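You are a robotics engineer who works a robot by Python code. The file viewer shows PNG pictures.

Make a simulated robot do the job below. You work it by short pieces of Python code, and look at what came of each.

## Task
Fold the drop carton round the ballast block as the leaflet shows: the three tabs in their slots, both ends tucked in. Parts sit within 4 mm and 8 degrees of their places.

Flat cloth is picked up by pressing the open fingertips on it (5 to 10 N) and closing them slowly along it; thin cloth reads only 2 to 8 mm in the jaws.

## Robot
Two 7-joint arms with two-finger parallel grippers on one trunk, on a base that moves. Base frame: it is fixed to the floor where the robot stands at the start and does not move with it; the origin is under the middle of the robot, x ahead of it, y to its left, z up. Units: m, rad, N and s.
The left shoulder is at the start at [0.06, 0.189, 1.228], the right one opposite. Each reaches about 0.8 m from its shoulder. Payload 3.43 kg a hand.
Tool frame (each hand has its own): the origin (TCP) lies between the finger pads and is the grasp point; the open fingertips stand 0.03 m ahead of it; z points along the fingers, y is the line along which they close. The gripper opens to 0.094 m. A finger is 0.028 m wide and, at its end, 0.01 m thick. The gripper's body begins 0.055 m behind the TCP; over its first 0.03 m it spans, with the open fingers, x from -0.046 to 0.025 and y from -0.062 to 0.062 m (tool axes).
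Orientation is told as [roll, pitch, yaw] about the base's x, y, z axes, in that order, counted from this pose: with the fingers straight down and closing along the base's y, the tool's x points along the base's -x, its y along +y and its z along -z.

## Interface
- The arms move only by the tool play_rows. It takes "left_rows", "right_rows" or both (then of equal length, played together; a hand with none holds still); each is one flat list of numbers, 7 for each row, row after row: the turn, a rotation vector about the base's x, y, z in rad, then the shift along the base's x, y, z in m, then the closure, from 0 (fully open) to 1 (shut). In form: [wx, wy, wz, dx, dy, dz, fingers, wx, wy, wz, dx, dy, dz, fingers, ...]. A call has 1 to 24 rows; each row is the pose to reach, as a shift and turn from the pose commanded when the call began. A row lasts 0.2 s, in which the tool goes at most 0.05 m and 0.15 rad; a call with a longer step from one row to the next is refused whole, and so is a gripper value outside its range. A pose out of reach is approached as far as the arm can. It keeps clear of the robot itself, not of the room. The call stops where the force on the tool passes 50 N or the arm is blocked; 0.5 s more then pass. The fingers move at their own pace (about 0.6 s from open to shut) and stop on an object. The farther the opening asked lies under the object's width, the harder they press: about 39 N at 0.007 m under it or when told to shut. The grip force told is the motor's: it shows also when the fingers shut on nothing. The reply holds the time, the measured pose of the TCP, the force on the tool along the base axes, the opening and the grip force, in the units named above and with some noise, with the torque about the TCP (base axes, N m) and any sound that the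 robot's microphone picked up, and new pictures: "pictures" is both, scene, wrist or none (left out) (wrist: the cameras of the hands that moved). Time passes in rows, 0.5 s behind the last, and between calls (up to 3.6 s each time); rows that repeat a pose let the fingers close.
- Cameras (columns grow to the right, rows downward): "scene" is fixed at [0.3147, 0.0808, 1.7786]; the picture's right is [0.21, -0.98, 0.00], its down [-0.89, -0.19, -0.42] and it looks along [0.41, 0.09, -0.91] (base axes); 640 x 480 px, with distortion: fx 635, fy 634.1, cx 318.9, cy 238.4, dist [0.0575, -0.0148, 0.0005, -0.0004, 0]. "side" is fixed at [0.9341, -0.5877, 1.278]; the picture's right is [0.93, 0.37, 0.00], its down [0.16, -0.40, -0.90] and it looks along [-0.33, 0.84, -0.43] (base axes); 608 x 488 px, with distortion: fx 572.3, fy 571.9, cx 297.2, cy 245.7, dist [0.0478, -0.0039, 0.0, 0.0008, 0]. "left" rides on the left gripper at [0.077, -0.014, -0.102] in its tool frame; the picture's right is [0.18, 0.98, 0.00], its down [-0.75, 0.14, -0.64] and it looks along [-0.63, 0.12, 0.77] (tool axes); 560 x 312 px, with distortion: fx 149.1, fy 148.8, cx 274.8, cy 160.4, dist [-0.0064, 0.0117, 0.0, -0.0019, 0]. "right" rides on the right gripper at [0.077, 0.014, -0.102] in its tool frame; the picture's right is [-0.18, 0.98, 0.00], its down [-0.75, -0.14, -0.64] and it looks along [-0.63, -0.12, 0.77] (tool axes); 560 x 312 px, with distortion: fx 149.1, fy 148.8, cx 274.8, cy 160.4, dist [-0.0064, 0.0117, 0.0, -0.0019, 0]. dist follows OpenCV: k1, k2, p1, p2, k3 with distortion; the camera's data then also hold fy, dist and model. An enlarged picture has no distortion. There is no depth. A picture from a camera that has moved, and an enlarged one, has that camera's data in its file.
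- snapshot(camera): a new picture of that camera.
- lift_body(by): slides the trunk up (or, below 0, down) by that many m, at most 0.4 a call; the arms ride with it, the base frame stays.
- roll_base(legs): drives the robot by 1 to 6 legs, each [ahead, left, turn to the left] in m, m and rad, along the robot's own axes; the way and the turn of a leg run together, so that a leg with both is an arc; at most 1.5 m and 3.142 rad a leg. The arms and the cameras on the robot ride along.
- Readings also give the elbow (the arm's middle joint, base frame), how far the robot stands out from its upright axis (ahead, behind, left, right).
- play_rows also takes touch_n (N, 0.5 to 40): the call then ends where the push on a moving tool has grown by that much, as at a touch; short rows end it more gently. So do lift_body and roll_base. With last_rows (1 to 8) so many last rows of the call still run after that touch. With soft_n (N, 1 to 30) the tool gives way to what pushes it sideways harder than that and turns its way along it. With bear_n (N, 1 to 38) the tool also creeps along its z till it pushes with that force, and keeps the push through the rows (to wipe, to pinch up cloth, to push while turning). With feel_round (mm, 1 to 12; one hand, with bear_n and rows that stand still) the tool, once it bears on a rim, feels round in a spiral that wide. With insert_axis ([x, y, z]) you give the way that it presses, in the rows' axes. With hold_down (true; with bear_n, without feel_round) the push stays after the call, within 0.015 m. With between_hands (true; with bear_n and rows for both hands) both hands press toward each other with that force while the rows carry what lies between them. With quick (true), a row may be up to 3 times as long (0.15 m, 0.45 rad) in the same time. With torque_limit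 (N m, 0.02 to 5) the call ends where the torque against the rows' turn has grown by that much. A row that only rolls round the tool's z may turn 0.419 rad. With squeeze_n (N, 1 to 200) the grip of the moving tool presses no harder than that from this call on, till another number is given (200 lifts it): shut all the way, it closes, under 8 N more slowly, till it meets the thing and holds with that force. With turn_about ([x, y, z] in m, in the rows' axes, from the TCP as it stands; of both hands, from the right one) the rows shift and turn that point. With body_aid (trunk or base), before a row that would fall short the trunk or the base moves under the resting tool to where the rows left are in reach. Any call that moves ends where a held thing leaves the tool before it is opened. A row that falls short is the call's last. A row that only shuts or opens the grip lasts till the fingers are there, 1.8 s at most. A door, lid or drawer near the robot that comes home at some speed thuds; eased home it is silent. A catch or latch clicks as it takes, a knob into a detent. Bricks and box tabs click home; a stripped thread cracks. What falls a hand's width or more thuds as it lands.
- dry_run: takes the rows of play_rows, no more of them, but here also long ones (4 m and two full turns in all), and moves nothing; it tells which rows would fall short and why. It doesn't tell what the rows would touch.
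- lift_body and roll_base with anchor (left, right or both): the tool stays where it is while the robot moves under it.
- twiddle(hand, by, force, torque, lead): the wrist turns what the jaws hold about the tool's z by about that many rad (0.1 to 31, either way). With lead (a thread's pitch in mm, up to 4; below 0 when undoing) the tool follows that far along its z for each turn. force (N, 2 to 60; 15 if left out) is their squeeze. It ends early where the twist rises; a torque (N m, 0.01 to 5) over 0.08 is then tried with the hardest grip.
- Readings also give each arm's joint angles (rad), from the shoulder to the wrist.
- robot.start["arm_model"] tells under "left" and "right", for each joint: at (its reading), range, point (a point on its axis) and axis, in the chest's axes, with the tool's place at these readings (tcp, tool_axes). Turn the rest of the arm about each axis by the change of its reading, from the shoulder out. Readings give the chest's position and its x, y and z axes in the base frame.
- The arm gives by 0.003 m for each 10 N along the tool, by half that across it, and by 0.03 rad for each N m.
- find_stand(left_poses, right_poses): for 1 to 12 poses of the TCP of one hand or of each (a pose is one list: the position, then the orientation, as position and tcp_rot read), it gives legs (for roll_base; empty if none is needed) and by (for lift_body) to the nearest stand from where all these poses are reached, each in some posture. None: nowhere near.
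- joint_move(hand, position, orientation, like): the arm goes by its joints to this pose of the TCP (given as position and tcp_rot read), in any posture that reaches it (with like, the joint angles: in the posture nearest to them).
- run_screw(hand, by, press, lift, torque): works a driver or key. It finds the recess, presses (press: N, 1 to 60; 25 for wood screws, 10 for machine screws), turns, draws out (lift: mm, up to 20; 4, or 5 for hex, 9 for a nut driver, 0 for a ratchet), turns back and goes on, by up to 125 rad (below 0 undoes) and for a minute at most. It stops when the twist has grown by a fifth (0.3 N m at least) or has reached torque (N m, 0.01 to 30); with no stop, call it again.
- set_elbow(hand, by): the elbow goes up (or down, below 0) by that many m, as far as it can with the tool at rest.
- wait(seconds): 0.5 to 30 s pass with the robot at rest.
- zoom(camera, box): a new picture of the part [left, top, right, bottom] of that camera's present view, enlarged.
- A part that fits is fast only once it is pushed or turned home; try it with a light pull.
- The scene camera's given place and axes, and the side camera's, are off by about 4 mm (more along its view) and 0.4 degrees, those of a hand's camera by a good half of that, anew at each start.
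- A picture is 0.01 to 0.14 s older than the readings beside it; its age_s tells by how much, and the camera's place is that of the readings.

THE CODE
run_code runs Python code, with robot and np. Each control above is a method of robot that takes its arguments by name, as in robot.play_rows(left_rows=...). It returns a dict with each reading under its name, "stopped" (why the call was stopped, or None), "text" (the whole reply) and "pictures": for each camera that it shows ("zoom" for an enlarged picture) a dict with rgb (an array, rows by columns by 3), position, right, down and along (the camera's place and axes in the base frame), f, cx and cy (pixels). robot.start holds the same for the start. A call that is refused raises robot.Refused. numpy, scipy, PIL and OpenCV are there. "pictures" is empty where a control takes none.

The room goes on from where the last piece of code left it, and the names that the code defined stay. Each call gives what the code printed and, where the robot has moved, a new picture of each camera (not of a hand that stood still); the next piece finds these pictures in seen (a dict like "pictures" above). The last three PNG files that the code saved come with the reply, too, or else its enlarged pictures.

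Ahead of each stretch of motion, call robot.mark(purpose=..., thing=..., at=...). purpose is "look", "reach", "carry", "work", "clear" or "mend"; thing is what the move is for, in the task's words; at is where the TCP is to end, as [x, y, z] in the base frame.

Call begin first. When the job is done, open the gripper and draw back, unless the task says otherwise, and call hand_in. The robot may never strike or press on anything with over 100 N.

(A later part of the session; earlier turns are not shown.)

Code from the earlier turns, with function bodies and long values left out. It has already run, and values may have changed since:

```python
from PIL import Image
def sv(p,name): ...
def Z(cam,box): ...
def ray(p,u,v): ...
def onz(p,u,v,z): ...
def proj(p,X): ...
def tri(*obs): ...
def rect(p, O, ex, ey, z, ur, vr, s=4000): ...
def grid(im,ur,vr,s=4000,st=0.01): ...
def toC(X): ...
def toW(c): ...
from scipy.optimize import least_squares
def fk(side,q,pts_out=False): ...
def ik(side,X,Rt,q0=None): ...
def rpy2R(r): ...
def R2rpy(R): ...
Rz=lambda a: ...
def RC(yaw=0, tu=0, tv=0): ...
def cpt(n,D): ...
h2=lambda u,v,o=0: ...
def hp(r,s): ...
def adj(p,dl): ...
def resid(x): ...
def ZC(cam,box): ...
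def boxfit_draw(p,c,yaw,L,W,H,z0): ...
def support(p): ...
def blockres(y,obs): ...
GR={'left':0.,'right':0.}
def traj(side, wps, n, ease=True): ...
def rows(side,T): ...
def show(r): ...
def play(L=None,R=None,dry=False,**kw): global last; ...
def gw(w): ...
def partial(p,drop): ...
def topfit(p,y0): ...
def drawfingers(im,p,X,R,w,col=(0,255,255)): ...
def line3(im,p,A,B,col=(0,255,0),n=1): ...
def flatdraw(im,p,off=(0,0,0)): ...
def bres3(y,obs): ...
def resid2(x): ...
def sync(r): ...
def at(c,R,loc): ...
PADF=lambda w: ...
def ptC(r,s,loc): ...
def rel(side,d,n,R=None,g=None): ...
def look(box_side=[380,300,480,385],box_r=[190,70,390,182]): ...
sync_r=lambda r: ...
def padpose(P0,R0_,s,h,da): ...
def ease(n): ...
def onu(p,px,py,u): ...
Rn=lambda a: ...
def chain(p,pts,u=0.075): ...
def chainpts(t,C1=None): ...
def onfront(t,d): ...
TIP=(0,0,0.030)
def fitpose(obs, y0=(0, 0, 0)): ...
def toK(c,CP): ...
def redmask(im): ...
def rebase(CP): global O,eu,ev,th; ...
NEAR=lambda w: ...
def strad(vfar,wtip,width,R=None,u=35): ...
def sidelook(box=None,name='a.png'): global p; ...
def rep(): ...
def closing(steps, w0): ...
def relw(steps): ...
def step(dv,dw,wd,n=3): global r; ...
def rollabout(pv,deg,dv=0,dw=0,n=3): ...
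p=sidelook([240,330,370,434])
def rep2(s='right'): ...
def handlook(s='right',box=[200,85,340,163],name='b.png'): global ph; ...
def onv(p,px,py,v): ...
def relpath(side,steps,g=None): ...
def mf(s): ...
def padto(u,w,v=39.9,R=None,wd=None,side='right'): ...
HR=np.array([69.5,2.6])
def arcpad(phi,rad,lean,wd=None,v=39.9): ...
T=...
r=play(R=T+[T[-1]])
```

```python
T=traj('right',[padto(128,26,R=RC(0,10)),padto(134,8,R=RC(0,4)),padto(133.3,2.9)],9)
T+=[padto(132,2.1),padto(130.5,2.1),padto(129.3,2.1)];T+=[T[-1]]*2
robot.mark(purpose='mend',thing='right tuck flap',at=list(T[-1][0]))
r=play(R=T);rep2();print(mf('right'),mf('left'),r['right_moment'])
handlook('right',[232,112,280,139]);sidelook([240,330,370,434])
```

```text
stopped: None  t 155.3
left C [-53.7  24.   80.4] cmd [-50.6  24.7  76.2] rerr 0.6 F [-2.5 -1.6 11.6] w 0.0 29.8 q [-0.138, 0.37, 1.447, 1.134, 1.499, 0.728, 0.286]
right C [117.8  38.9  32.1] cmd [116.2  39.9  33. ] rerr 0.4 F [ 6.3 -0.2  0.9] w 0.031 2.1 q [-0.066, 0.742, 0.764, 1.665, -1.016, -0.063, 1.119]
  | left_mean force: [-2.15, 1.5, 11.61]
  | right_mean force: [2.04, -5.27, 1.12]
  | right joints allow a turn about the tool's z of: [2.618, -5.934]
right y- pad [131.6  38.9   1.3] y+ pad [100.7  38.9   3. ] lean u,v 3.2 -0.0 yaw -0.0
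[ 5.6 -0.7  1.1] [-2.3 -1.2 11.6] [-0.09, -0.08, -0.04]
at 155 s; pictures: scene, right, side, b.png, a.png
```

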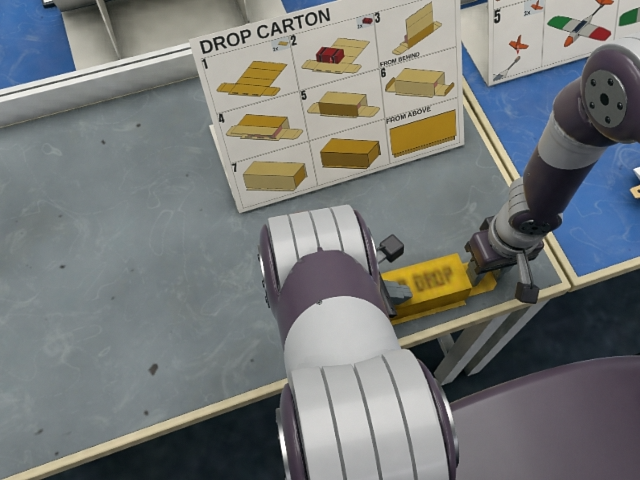

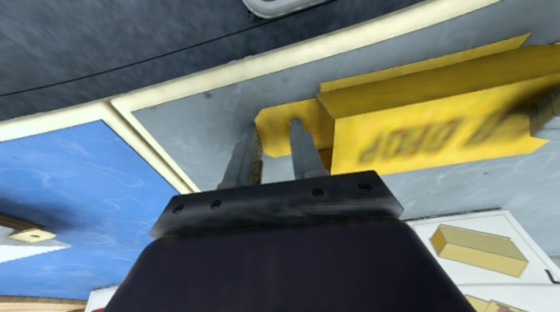

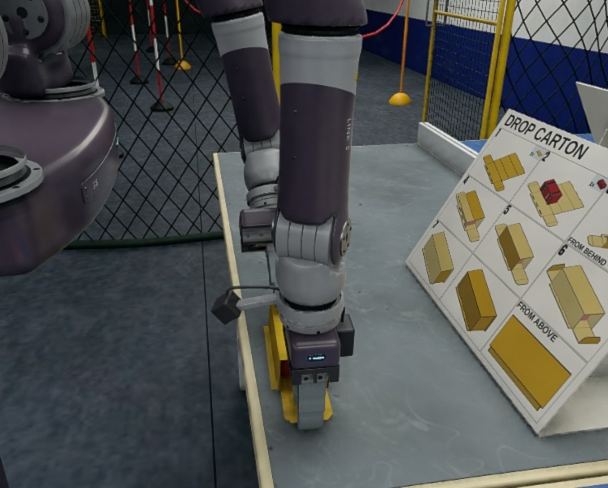

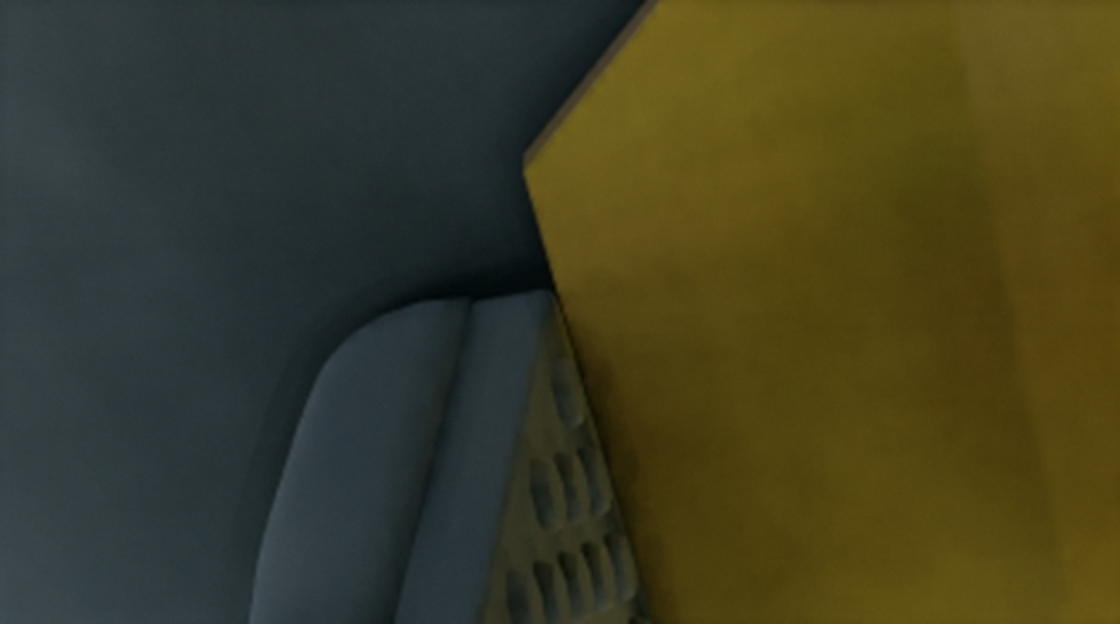

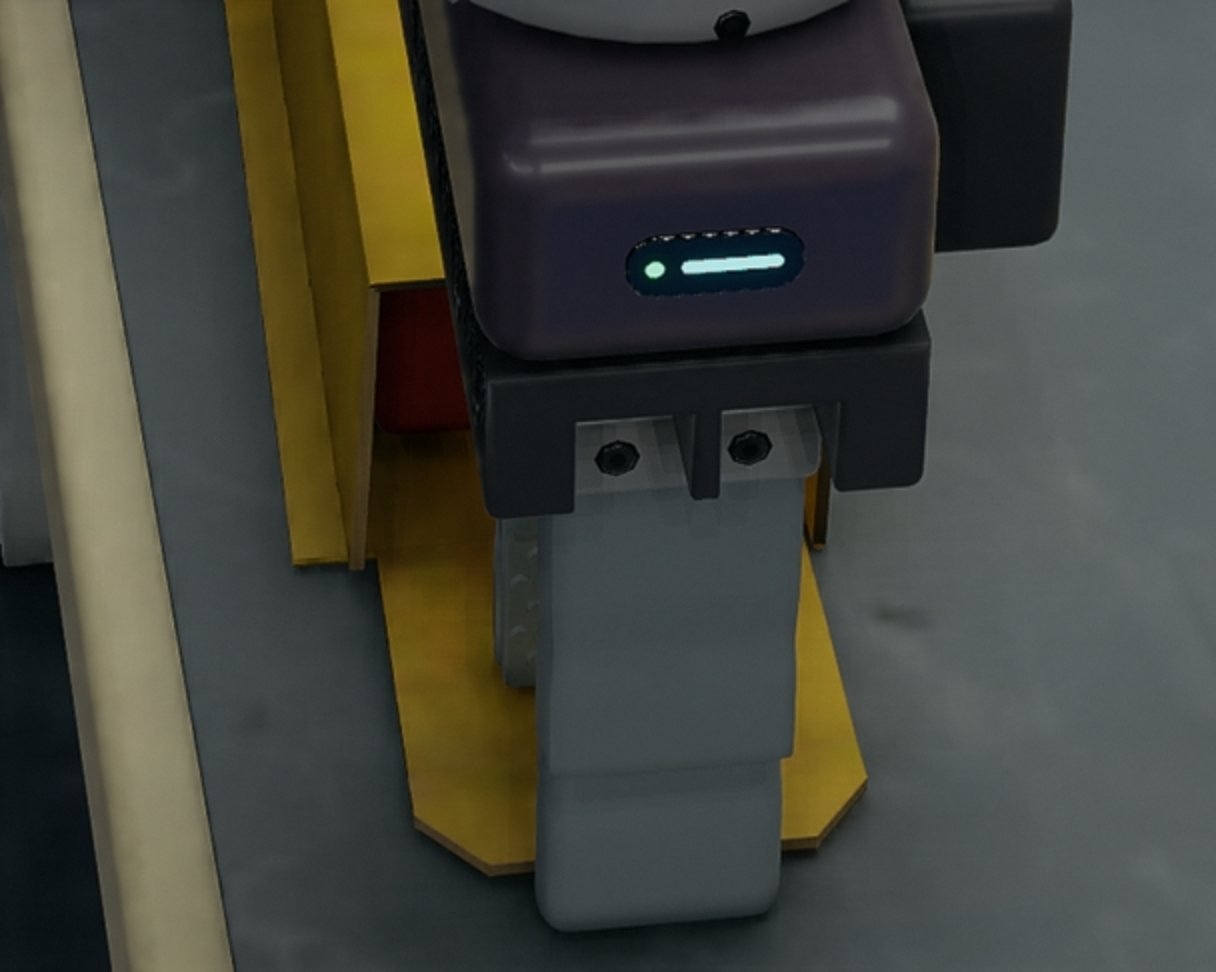

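```python
T=[arcpad(f,ra,3.5) for f,ra in [(0.5,59.5),(2.5,59.2),(5.5,59.0),(9,58.8),(12,58.7),(14,58.6)]]
robot.mark(purpose='work',thing='fold the right tuck flap up',at=list(T[-1][0]))
r=play(R=T+[T[-1]]*2);rep2();print(mf('right'),mf('left'),r['right_moment'])
handlook('right',[232,98,312,143]);sidelook([240,330,370,434])
```

```text
stopped: None  t 157.0
left C [-53.9  24.1  80.4] cmd [-50.6  24.7  76.2] rerr 0.5 F [-3.5 -2.6 10.7] w 0.0 30.0 q [-0.136, 0.368, 1.447, 1.134, 1.499, 0.726, 0.286]
right C [114.   37.1  47.1] cmd [113.2  39.9  47.6] rerr 0.8 F [7.5 1.1 1.9] w 0.0311 4.4 q [-0.08, 0.721, 0.703, 1.742, -1.019, -0.058, 1.136]
  | left_mean force: [-3.01, 1.57, 11.58]
  | right_mean force: [5.08, -6.7, 2.34]
  | right joints allow a turn about the tool's z of: [2.443, -5.934]
right y- pad [128.1  37.   16.4] y+ pad [97.  37.1 17.9] lean u,v 2.8 0.2 yaw -0.0
[8.3 1.2 2.3] [-2.8 -1.9 11.6] [-0.24, -0.16, -0.02]
at 157 s; pictures: scene, right, side, b.png, a.png
```

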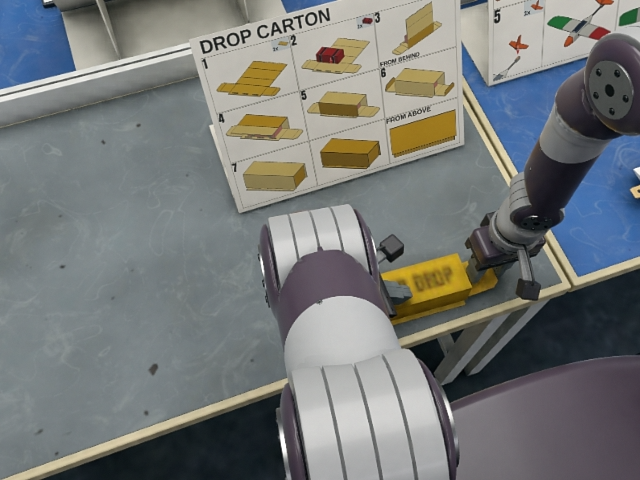

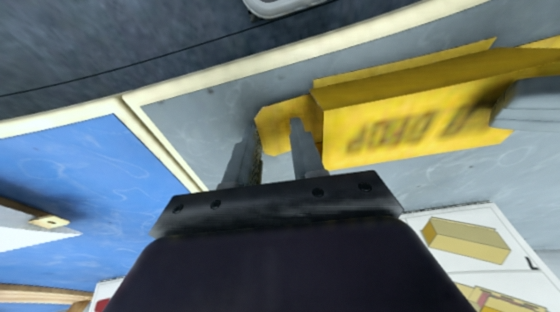

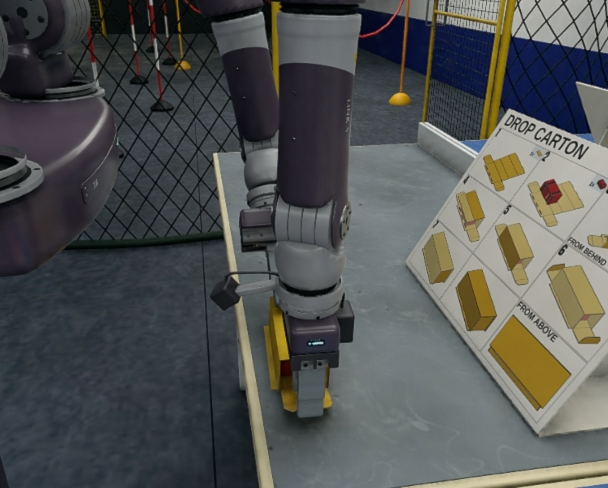

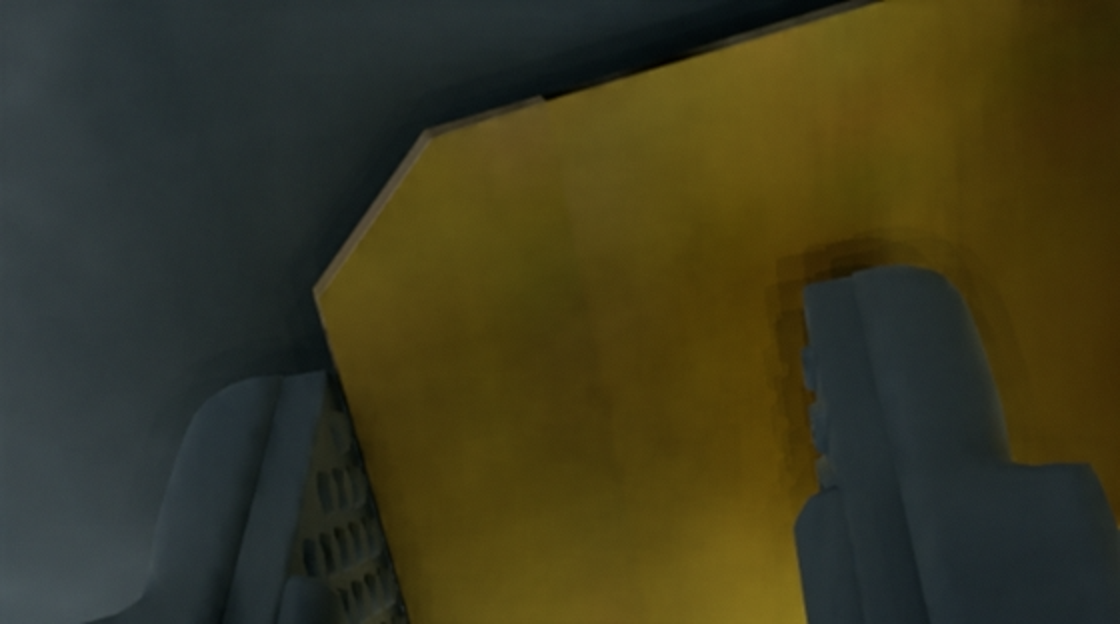

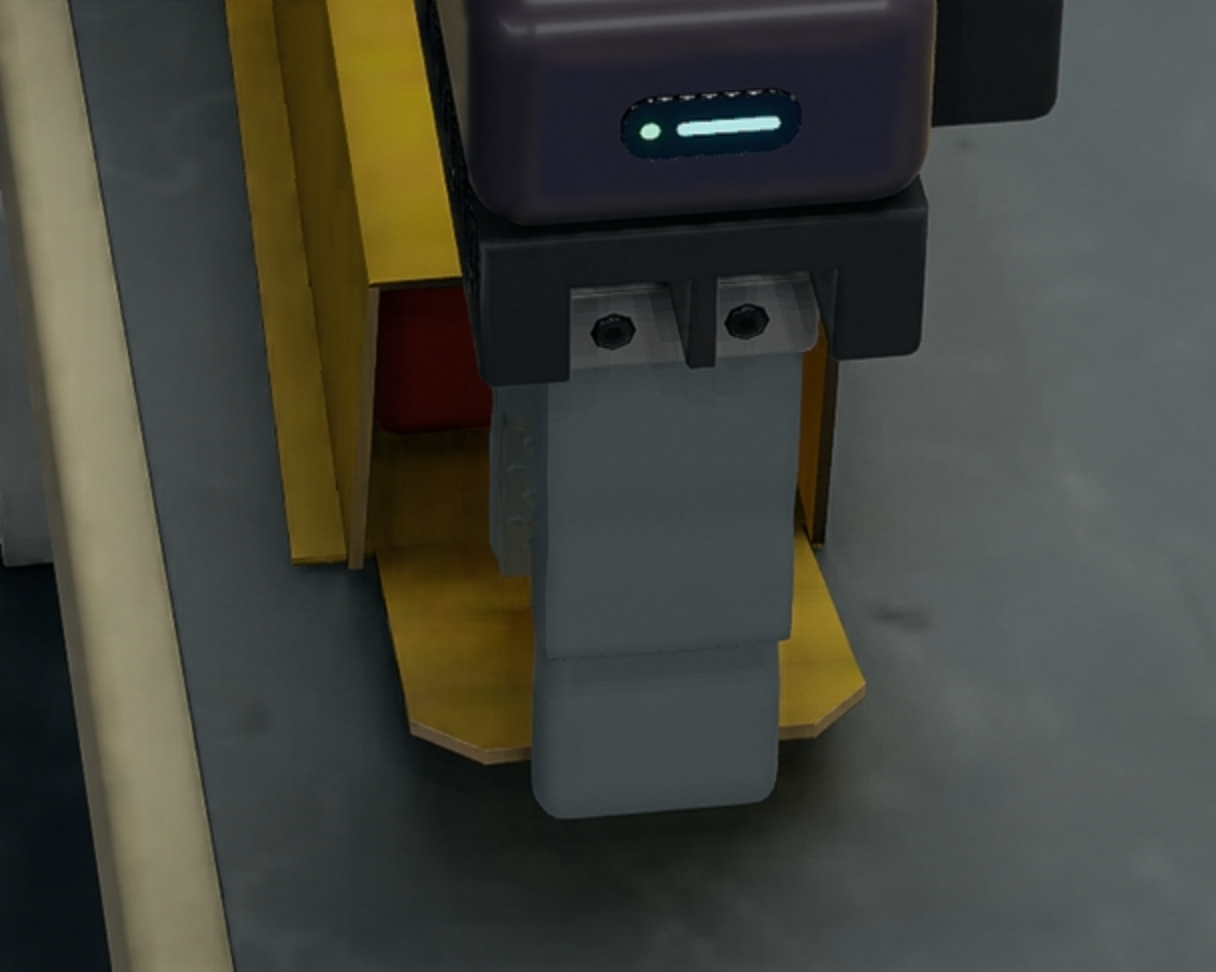

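```python
T=[arcpad(f,ra,l) for f,ra,l in [(17,58.6,3.5),(21.5,58.5,3.5),(26,58.4,4),(31,58.3,6.5),(35.5,58.1,10),(40,57.8,14),(44,57.4,17),(47,57.0,19.5),(48,56.8,20)]]
robot.mark(purpose='work',thing='fold the right tuck flap up',at=list(T[-1][0]))
r=play(R=T+[T[-1]]*2);rep2();print(mf('right'),mf('left'),r['right_moment'])
handlook('right',[215,80,355,158]);sidelook([240,330,370,434])
```

```text
stopped: None  t 159.3
left C [-53.8  24.8  80.3] cmd [-50.6  24.7  76.2] rerr 0.3 F [-3.5 -1.  11.9] w 0.0 31.1 q [-0.138, 0.37, 1.447, 1.134, 1.499, 0.728, 0.286]
right C [102.9  38.7  77.5] cmd [103.7  39.9  78.1] rerr 0.4 F [ 0.5 -1.  -0.5] w 0.0303 0.5 q [0.086, 0.88, 0.312, 2.04, -1.377, -0.353, 1.309]
  | left_mean force: [-2.28, 1.7, 11.62]
  | right_mean force: [0.03, -0.07, 0.07]
  | right joints allow a turn about the tool's z of: [1.745, -5.411]
right y- pad [107.   38.7  44.1] y+ pad [78.5 38.6 54.4] lean u,v 19.8 0.1 yaw 0.3
[ 0.1 -0.   0.1] [-2.6 -1.2 11.6] [-0.02, -0.03, -0.02]
at 159 s; pictures: scene, right, side, b.png, a.png
```

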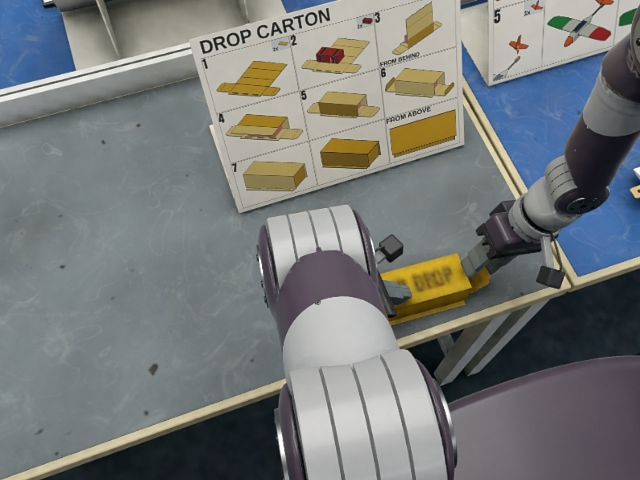

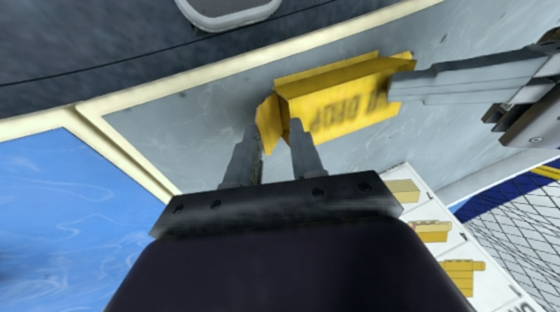

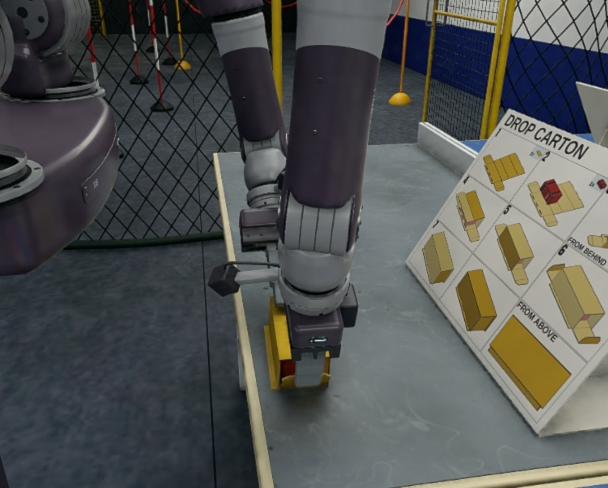

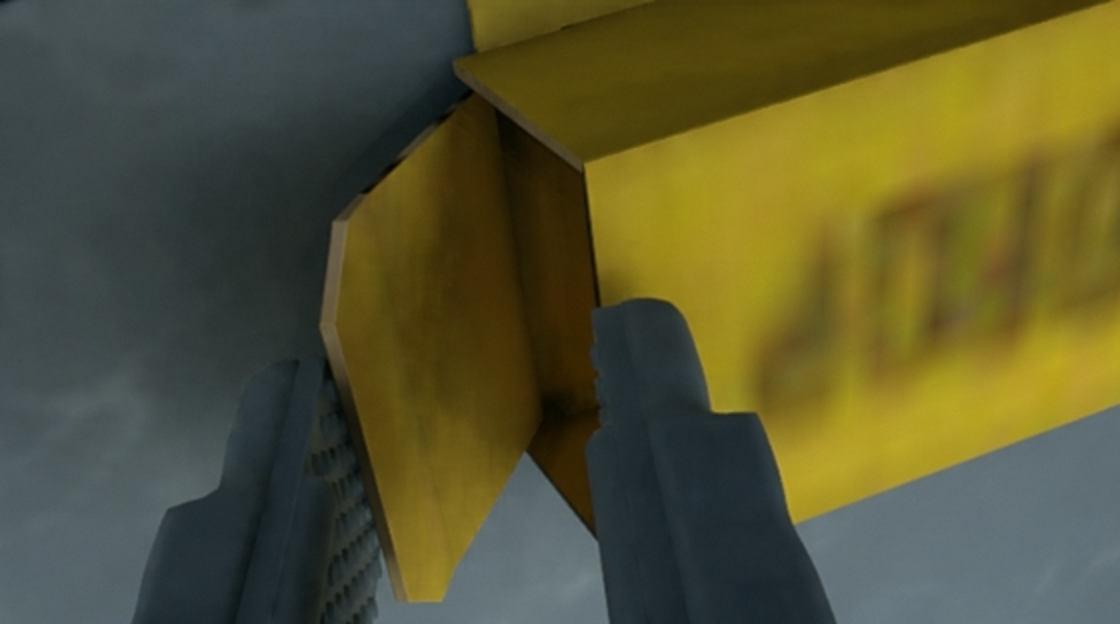

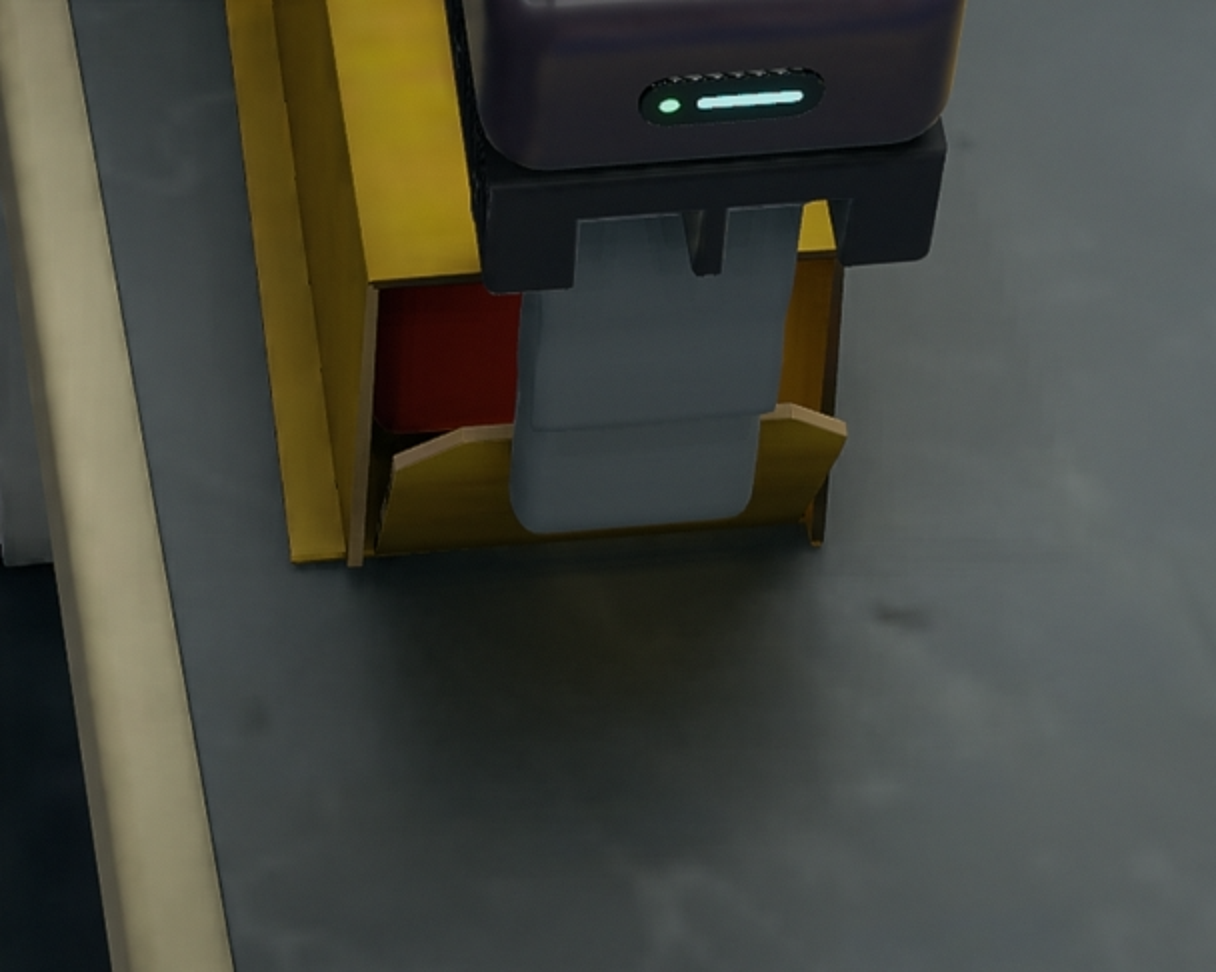

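```python
LE,LT=42.3,18.5
def fp(phi,psi,s,v,off=0.75,sg=1,w0=1.05):
    # point on the flap: s along it from the base hinge, off towards the inner face
    a=np.radians(phi);b=np.radians(phi+psi)
    if s<=LE: P=s*np.array([np.cos(a),np.sin(a)])+off*np.array([-np.sin(a),np.cos(a)])
    else: P=LE*np.array([np.cos(a),np.sin(a)])+(s-LE)*np.array([np.cos(b),np.sin(b)])+off*np.array([-np.sin(b),np.cos(b)])
    return np.array([sg*(70.7+P[0]),v,w0+P[1]])
ST=LE+LT;SS=ST-10
def fitflap(obs,y0,sg=1,fix=()):
    # obs: (pic,(s,v,off) or ('b',u,v,w),pixel); unknown phi,psi,du,dv,dw
    def f(y):
        o=[]
        for p_,q_,uv in obs:
            P=np.array(q_[1:],float) if q_[0]=='b' else fp(y[0],y[1],*q_,sg=sg)
            o+=list(proj(p_,toW((P+y[2:5])/1000))[0]-uv)
        return np.r_[o,0.3*np.array(y[2:5])]
    s=least_squares(f,y0);print('phi psi du dv dw',s.x.round(1),'res',s.fun[:-3].round(1));return s.x
def drawflap(im,p_,y,sg=1,col=(255,0,255)):
    out=[(0,10.9),(LE,10.9),(LE+.01,10.9),(SS,10.9),(ST,19),(ST,59.3),(SS,67.3),(LE+.01,67.3),(LE,67.3),(0,67.3)]
    P=[toW((fp(y[0],y[1],s,v,sg=sg)+y[2:5])/1000) for s,v in out]
    for i in range(len(P)-1): line3(im,p_,P[i],P[i+1],col)
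    line3(im,p_,P[1],P[8],col);return im
obs=[(ph,(ST,19,.75),h2(335,323)),(ph,(ST,59.3,.75),h2(411,601)),(ph,(SS,10.9,.75),h2(347,221)),(ph,(SS,67.3,.75),h2(441,601)),(ph,('b',70.7,10.9,1.8),h2(487,88)),(ph,('b',70.7,67.3,1.8),h2(541,420)),
 (p,(ST,19,.75),h2(465,428)),(p,(ST,59.3,.75),h2(790,405)),(p,(SS,10.9,.75),h2(394,457)),(p,(SS,67.3,.75),h2(846,423)),(p,('b',70.7,0,1.8),h2(291,560))]
y=fitflap(obs[:4]+obs[5:],[48,2,0,0,0])
im=drawflap(ph['rgb'].copy(),ph,y);drawfingers(im,ph,*hp(r,'right'),r['right_width']);Image.fromarray(im).resize((1120,624),Image.BICUBIC).save('b.png')
print('crease',fp(y[0],y[1],LE,39,0)+y[2:5],'tip outer',fp(y[0],y[1],ST,39,-.75)+y[2:5])
print('lid corner',(toC(tri((ph,*h2(584,162)),(p,*h2(371,283)))[0])*1000).round(1))
```

```text
phi psi du dv dw [50.8  4.  -0.9 -0.3 -0.6] res [ 2.4  5.3  2.3  2.4  2.3  3.9  3.4  1.9  0.5  2.1 -3.4  3.2 -2.7  1.6
 -3.   3.3 -3.4  2.1 -2.7  0.6]
crease [96.49995524 38.687849   33.17957259] tip outer [107.77790372  38.687849    47.86359036]
lid corner [73.3 10.3 46.7]
at 159 s; pictures: b.png
```

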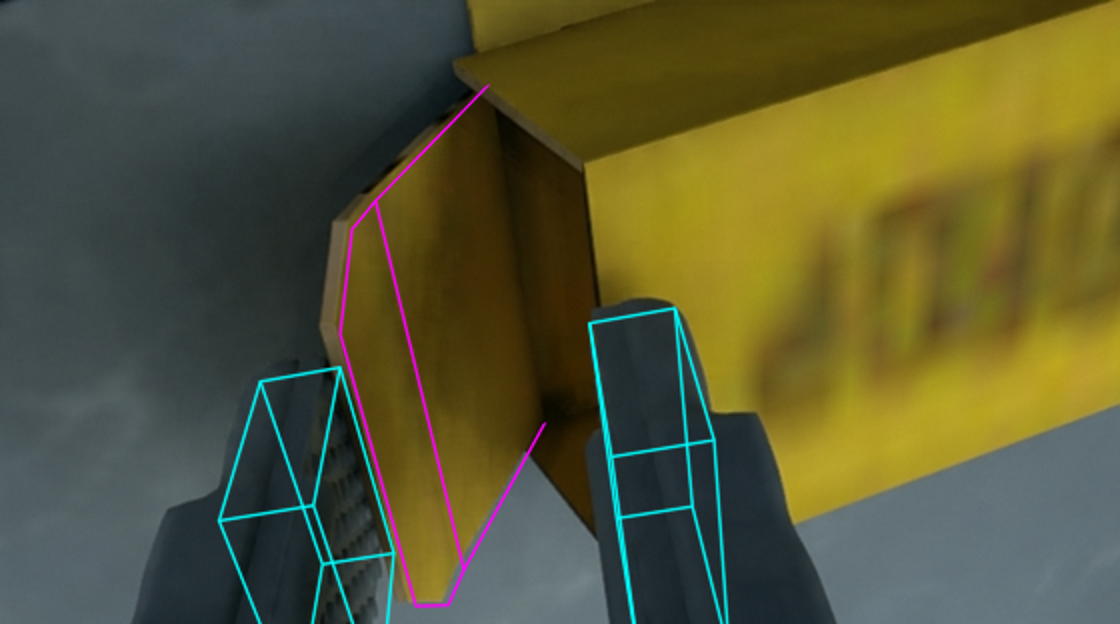

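```python
R20=RC(0,20);ax=np.array([np.sin(np.radians(20)),np.cos(np.radians(20))]);P0=np.array([107.5,44.8])
def tipto(u,w,lean,wd,v=39.9,yaw=0): 
    R=RC(yaw,lean);return (at(np.array([u,v,w])/1000,R,TIP),R,gw(wd/1000))
steps=[(2.5,25),(5,19),(8,13),(10.5,9)]
T=[];gprev=GR['right']
for sl,wd in steps:
    P=P0-sl*ax;X,R,g=padto(P[0],P[1],R=R20,wd=wd/1000);T.append((X,R,gprev));gprev=g
T.append((T[-1][0],R20,gprev))
fin=tipto(98.3,37.0,20,2.5)
T.append(((T[-1][0]+fin[0])/2,R20,gw(0.0058)));T.append(fin);T+=[fin]
for X,R,g in T:
    w=0.094*(1-g);print((toC(X+R@np.array(PADF(w)))*1000).round(1),(toC(X+R@np.array([0,w/2+0.010,0.03]))*1000).round(1),round(w*1000,1))
```

```text
[109.   39.9  41.6] [71.4 39.9 55.3] 30.0
[108.6  39.9  39.1] [75.7 39.9 51. ] 25.0
[107.6  39.9  36.3] [80.3 39.9 46.2] 19.0
[105.8  39.9  34.2] [84.2 39.9 42.1] 13.0
[103.9  39.9  34.9] [86.1 39.9 41.4] 9.0
[101.7  39.9  35.7] [86.9 39.9 41.1] 5.8
[99.5 39.9 36.6] [87.7 39.9 40.8] 2.5
[99.5 39.9 36.6] [87.7 39.9 40.8] 2.5
at 159 s; pictures: none, as the robot has not moved
```

```python
robot.mark(purpose='work',thing='fold the right tuck flap up',at=list(T[-1][0]))
r=play(R=T+[T[-1]]);rep2();print(mf('right'),mf('left'),r['right_moment'])
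handlook('right',[232,90,338,149]);sidelook([240,330,370,434])
```

```text
stopped: None  t 162.3
left C [-53.6  24.9  80.2] cmd [-50.6  24.7  76.2] rerr 0.3 F [-1.9 -2.3 11.5] w 0.0 30.3 q [-0.138, 0.37, 1.447, 1.134, 1.501, 0.728, 0.286]
right C [108.5  39.   65.3] cmd [108.6  39.9  65.2] rerr 0.2 F [-0.8 -0.5  0.4] w 0.0022 1.5 q [0.101, 0.908, 0.344, 1.997, -1.337, -0.353, 1.255]
  | left_mean force: [-1.86, 1.03, 11.77]
  | right_mean force: [0.02, 0.5, 0.3]
  | right joints allow a turn about the tool's z of: [1.745, -5.236]
right y- pad [99.4 39.1 36.7] y+ pad [97.3 39.1 37.5] lean u,v 19.8 -0.1 yaw -0.1
[-0.4  0.3  0.3] [-1.8 -1.1 11.8] [0.0, 0.06, -0.02]
at 162 s; pictures: scene, right, side, b.png, a.png
```

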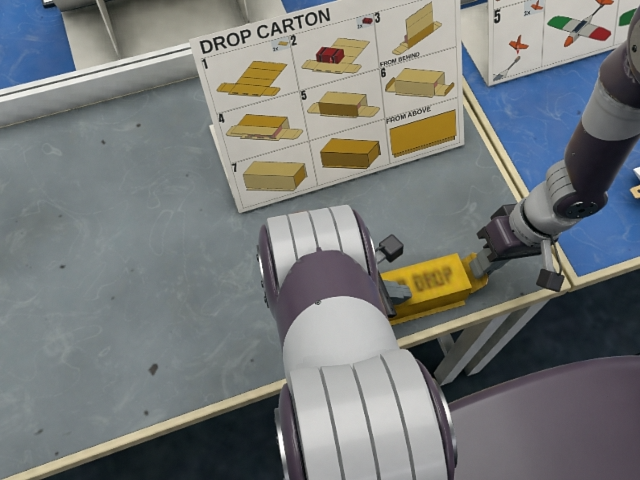

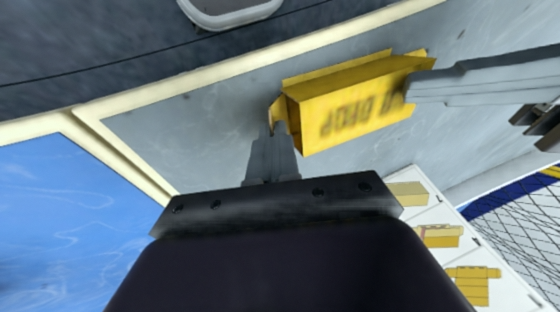

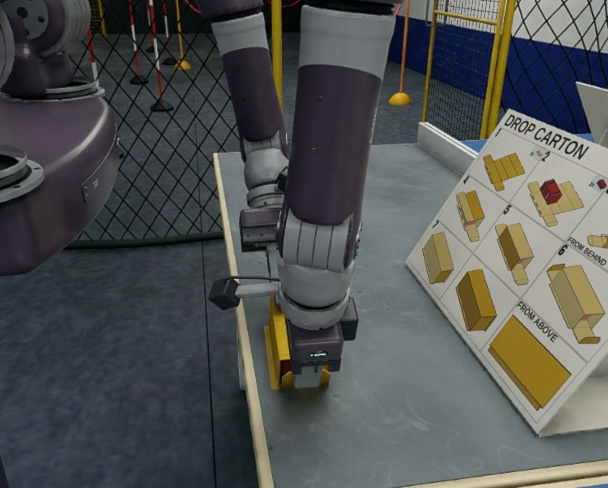

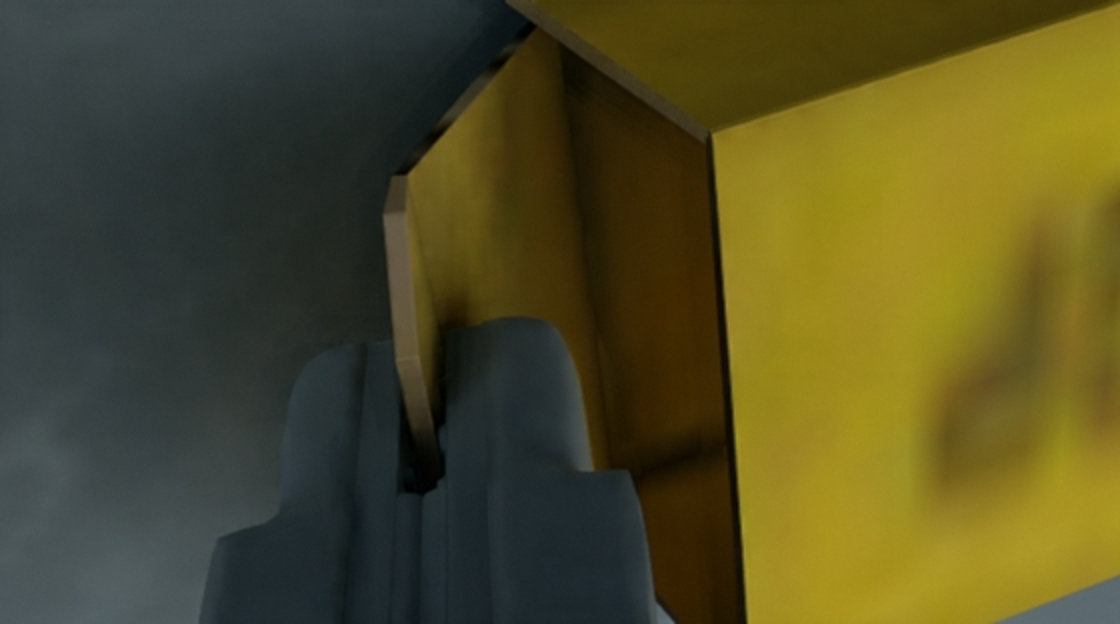

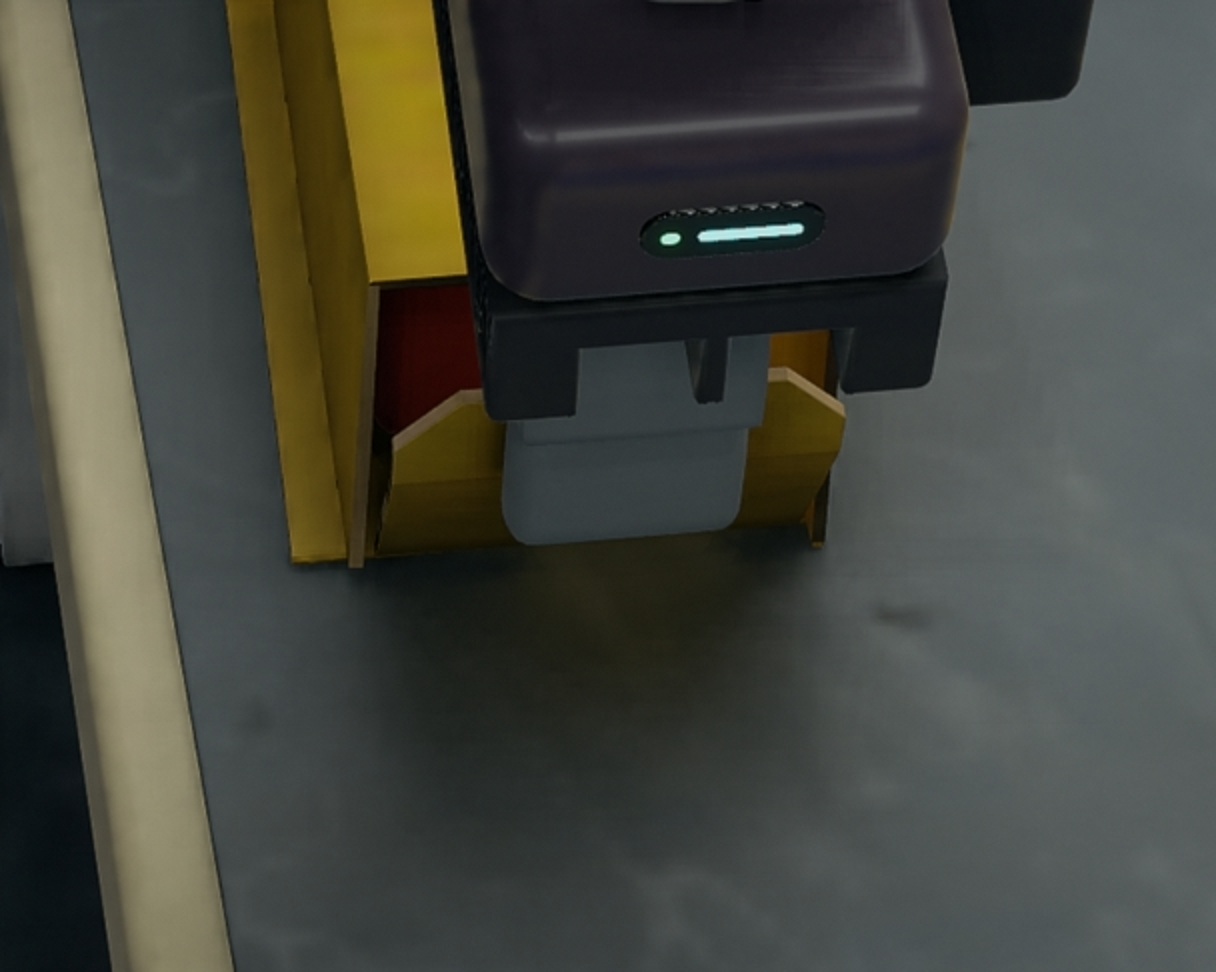

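```python
obs=[(ph,(ST,19,.75),h2(415,357)),(ph,(SS,10.9,.75),h2(405,210)),(ph,(LE,10.6,.75),h2(408,176)),
 (p,(ST,19,.75),h2(459,393)),(p,(ST,59.3,.75),h2(786,368)),(p,(SS,10.9,.75),h2(394,440)),(p,(SS,67.3,.75),h2(844,406)),(p,('b',70.7,0,1.8),h2(291,560))]
y=fitflap(obs,[50,15,0,0,0])
print('crease',fp(y[0],y[1],LE,39,0)+y[2:5],'tip',fp(y[0],y[1],ST,39,0)+y[2:5], 'TIP',ptC(r,'right',TIP))
def intool(p_,px,py,x,s='right'):
    X,R=hp(r,s);o,d=ray(p_,px,py);o=R.T@(o-X);d=R.T@d;t=(x/1000-o[0])/d[0];return ((o+t*d)*1000).round(1)
print('tip',intool(ph,*h2(415,357),20.3),'crease',intool(ph,*h2(408,176),28.7),'finger corner',intool(ph,*h2(445,328),12),intool(ph,*h2(392,341),12))
HC=np.array([70.3,2.1])
def foldrow(phi,lean,dep=2.5,wd=2.5):
    a=np.radians(phi);t=np.radians(lean);P=HC+LE*np.array([np.cos(a),np.sin(a)])+dep*np.array([np.sin(t),np.cos(t)]);return tipto(P[0],P[1],lean,wd)
k=ease(12);T=[foldrow(51-47*min(1,x*1.08),20-39*x) for x in k]
for X,R,g in T:
    e=R.T@(toW(np.array([74.8,39.9,48.6])/1000)-X)*1000;print((toC(X+R@np.array(TIP))*1000).round(1),'lid edge lateral',e[1].round(1),'up the finger',(30-e[2]).round(1))
play(R=T,dry=True)
```

```text
phi psi du dv dw [52.2 15.7  1.4  0.7  1.4] res [-0.3  0.5 -1.9 -1.  -0.7 -5.1  2.5 -0.7  2.2 -1.1  0.8 -0.7  1.7 -1.8
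  1.7 -0.2]
crease [97.99149766 39.69019247 35.88047596] tip [104.94770885  39.69019247  53.02285403] TIP [98.33030911 39.05654003 37.07791055]
tip [20.3  0.2 10.8] crease [28.7  1.  26. ] finger corner [12.   0.8 32.9] [12.  -4.1 32.2]
[99.2 39.9 36.1] lid edge lateral 27.0 up the finger 4.4
[100.9  39.9  34.4] lid edge lateral 29.0 up the finger 6.8
[102.9  39.9  32.1] lid edge lateral 30.9 up the finger 10.2
[104.9  39.9  29.4] lid edge lateral 32.6 up the finger 14.6
[106.8  39.9  26.3] lid edge lateral 33.7 up the finger 19.7
[108.5  39.9  22.9] lid edge lateral 33.9 up the finger 25.4
[109.8  39.9  19.3] lid edge lateral 33.1 up the finger 31.4
[110.8  39.9  15.7] lid edge lateral 31.4 up the finger 37.3
[111.4  39.9  12.3] lid edge lateral 28.9 up the finger 42.7
[111.7  39.9   9.2] lid edge lateral 26.0 up the finger 47.3
[111.8  39.9   7.4] lid edge lateral 23.3 up the finger 50.2
[111.7  39.9   7.4] lid edge lateral 21.5 up the finger 50.9
every row is in reach
at 162 s; pictures: scene, side
```

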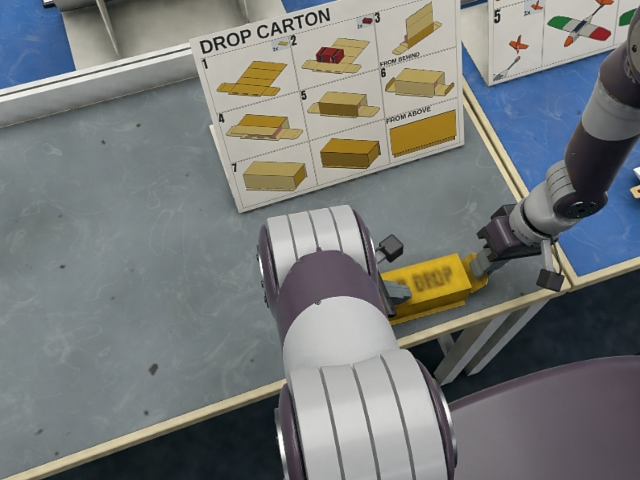

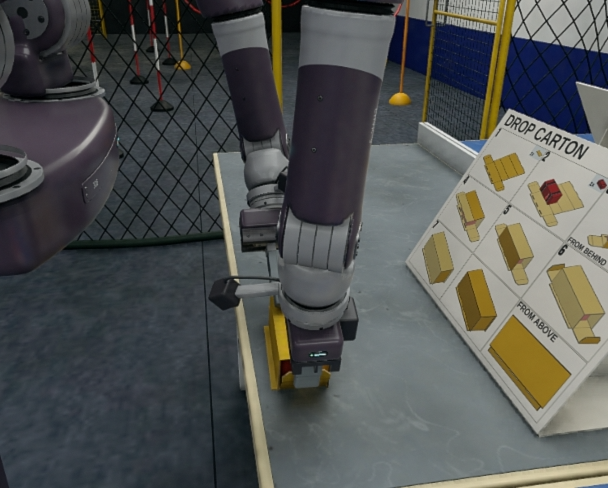

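```python
robot.mark(purpose='work',thing='fold the right tuck flap up',at=list(T[-1][0]))
r=play(R=T+[T[-1]]*2);rep2();print(mf('right'),mf('left'),r['right_moment'])
handlook('right',[232,90,338,149]);sidelook([240,330,370,434])
```

```text
stopped: None  t 165.2
left C [-53.5  25.1  80.2] cmd [-50.6  24.7  76.2] rerr 0.4 F [-2.1 -0.5 12.2] w 0.0 30.1 q [-0.138, 0.37, 1.447, 1.133, 1.501, 0.728, 0.284]
right C [101.7  38.7  36.8] cmd [101.9  39.9  35.8] rerr 0.5 F [4.2 0.6 2. ] w 0.002 0.5 q [-0.367, 0.651, 0.998, 1.375, -0.911, 0.4, 1.297]
  | left_mean force: [-1.92, 1.46, 11.75]
  | right_mean force: [3.32, -3.34, 2.35]
  | right joints allow a turn about the tool's z of: [2.094, -4.887]
right y- pad [112.7  38.8   8.9] y+ pad [110.8  38.8   8.2] lean u,v -19.5 -0.1 yaw 0.0
[4.5 1.3 2.4] [-2.2 -1.  11.8] [-0.02, -0.08, -0.1]
at 165 s; pictures: scene, right, side, b.png, a.png
```

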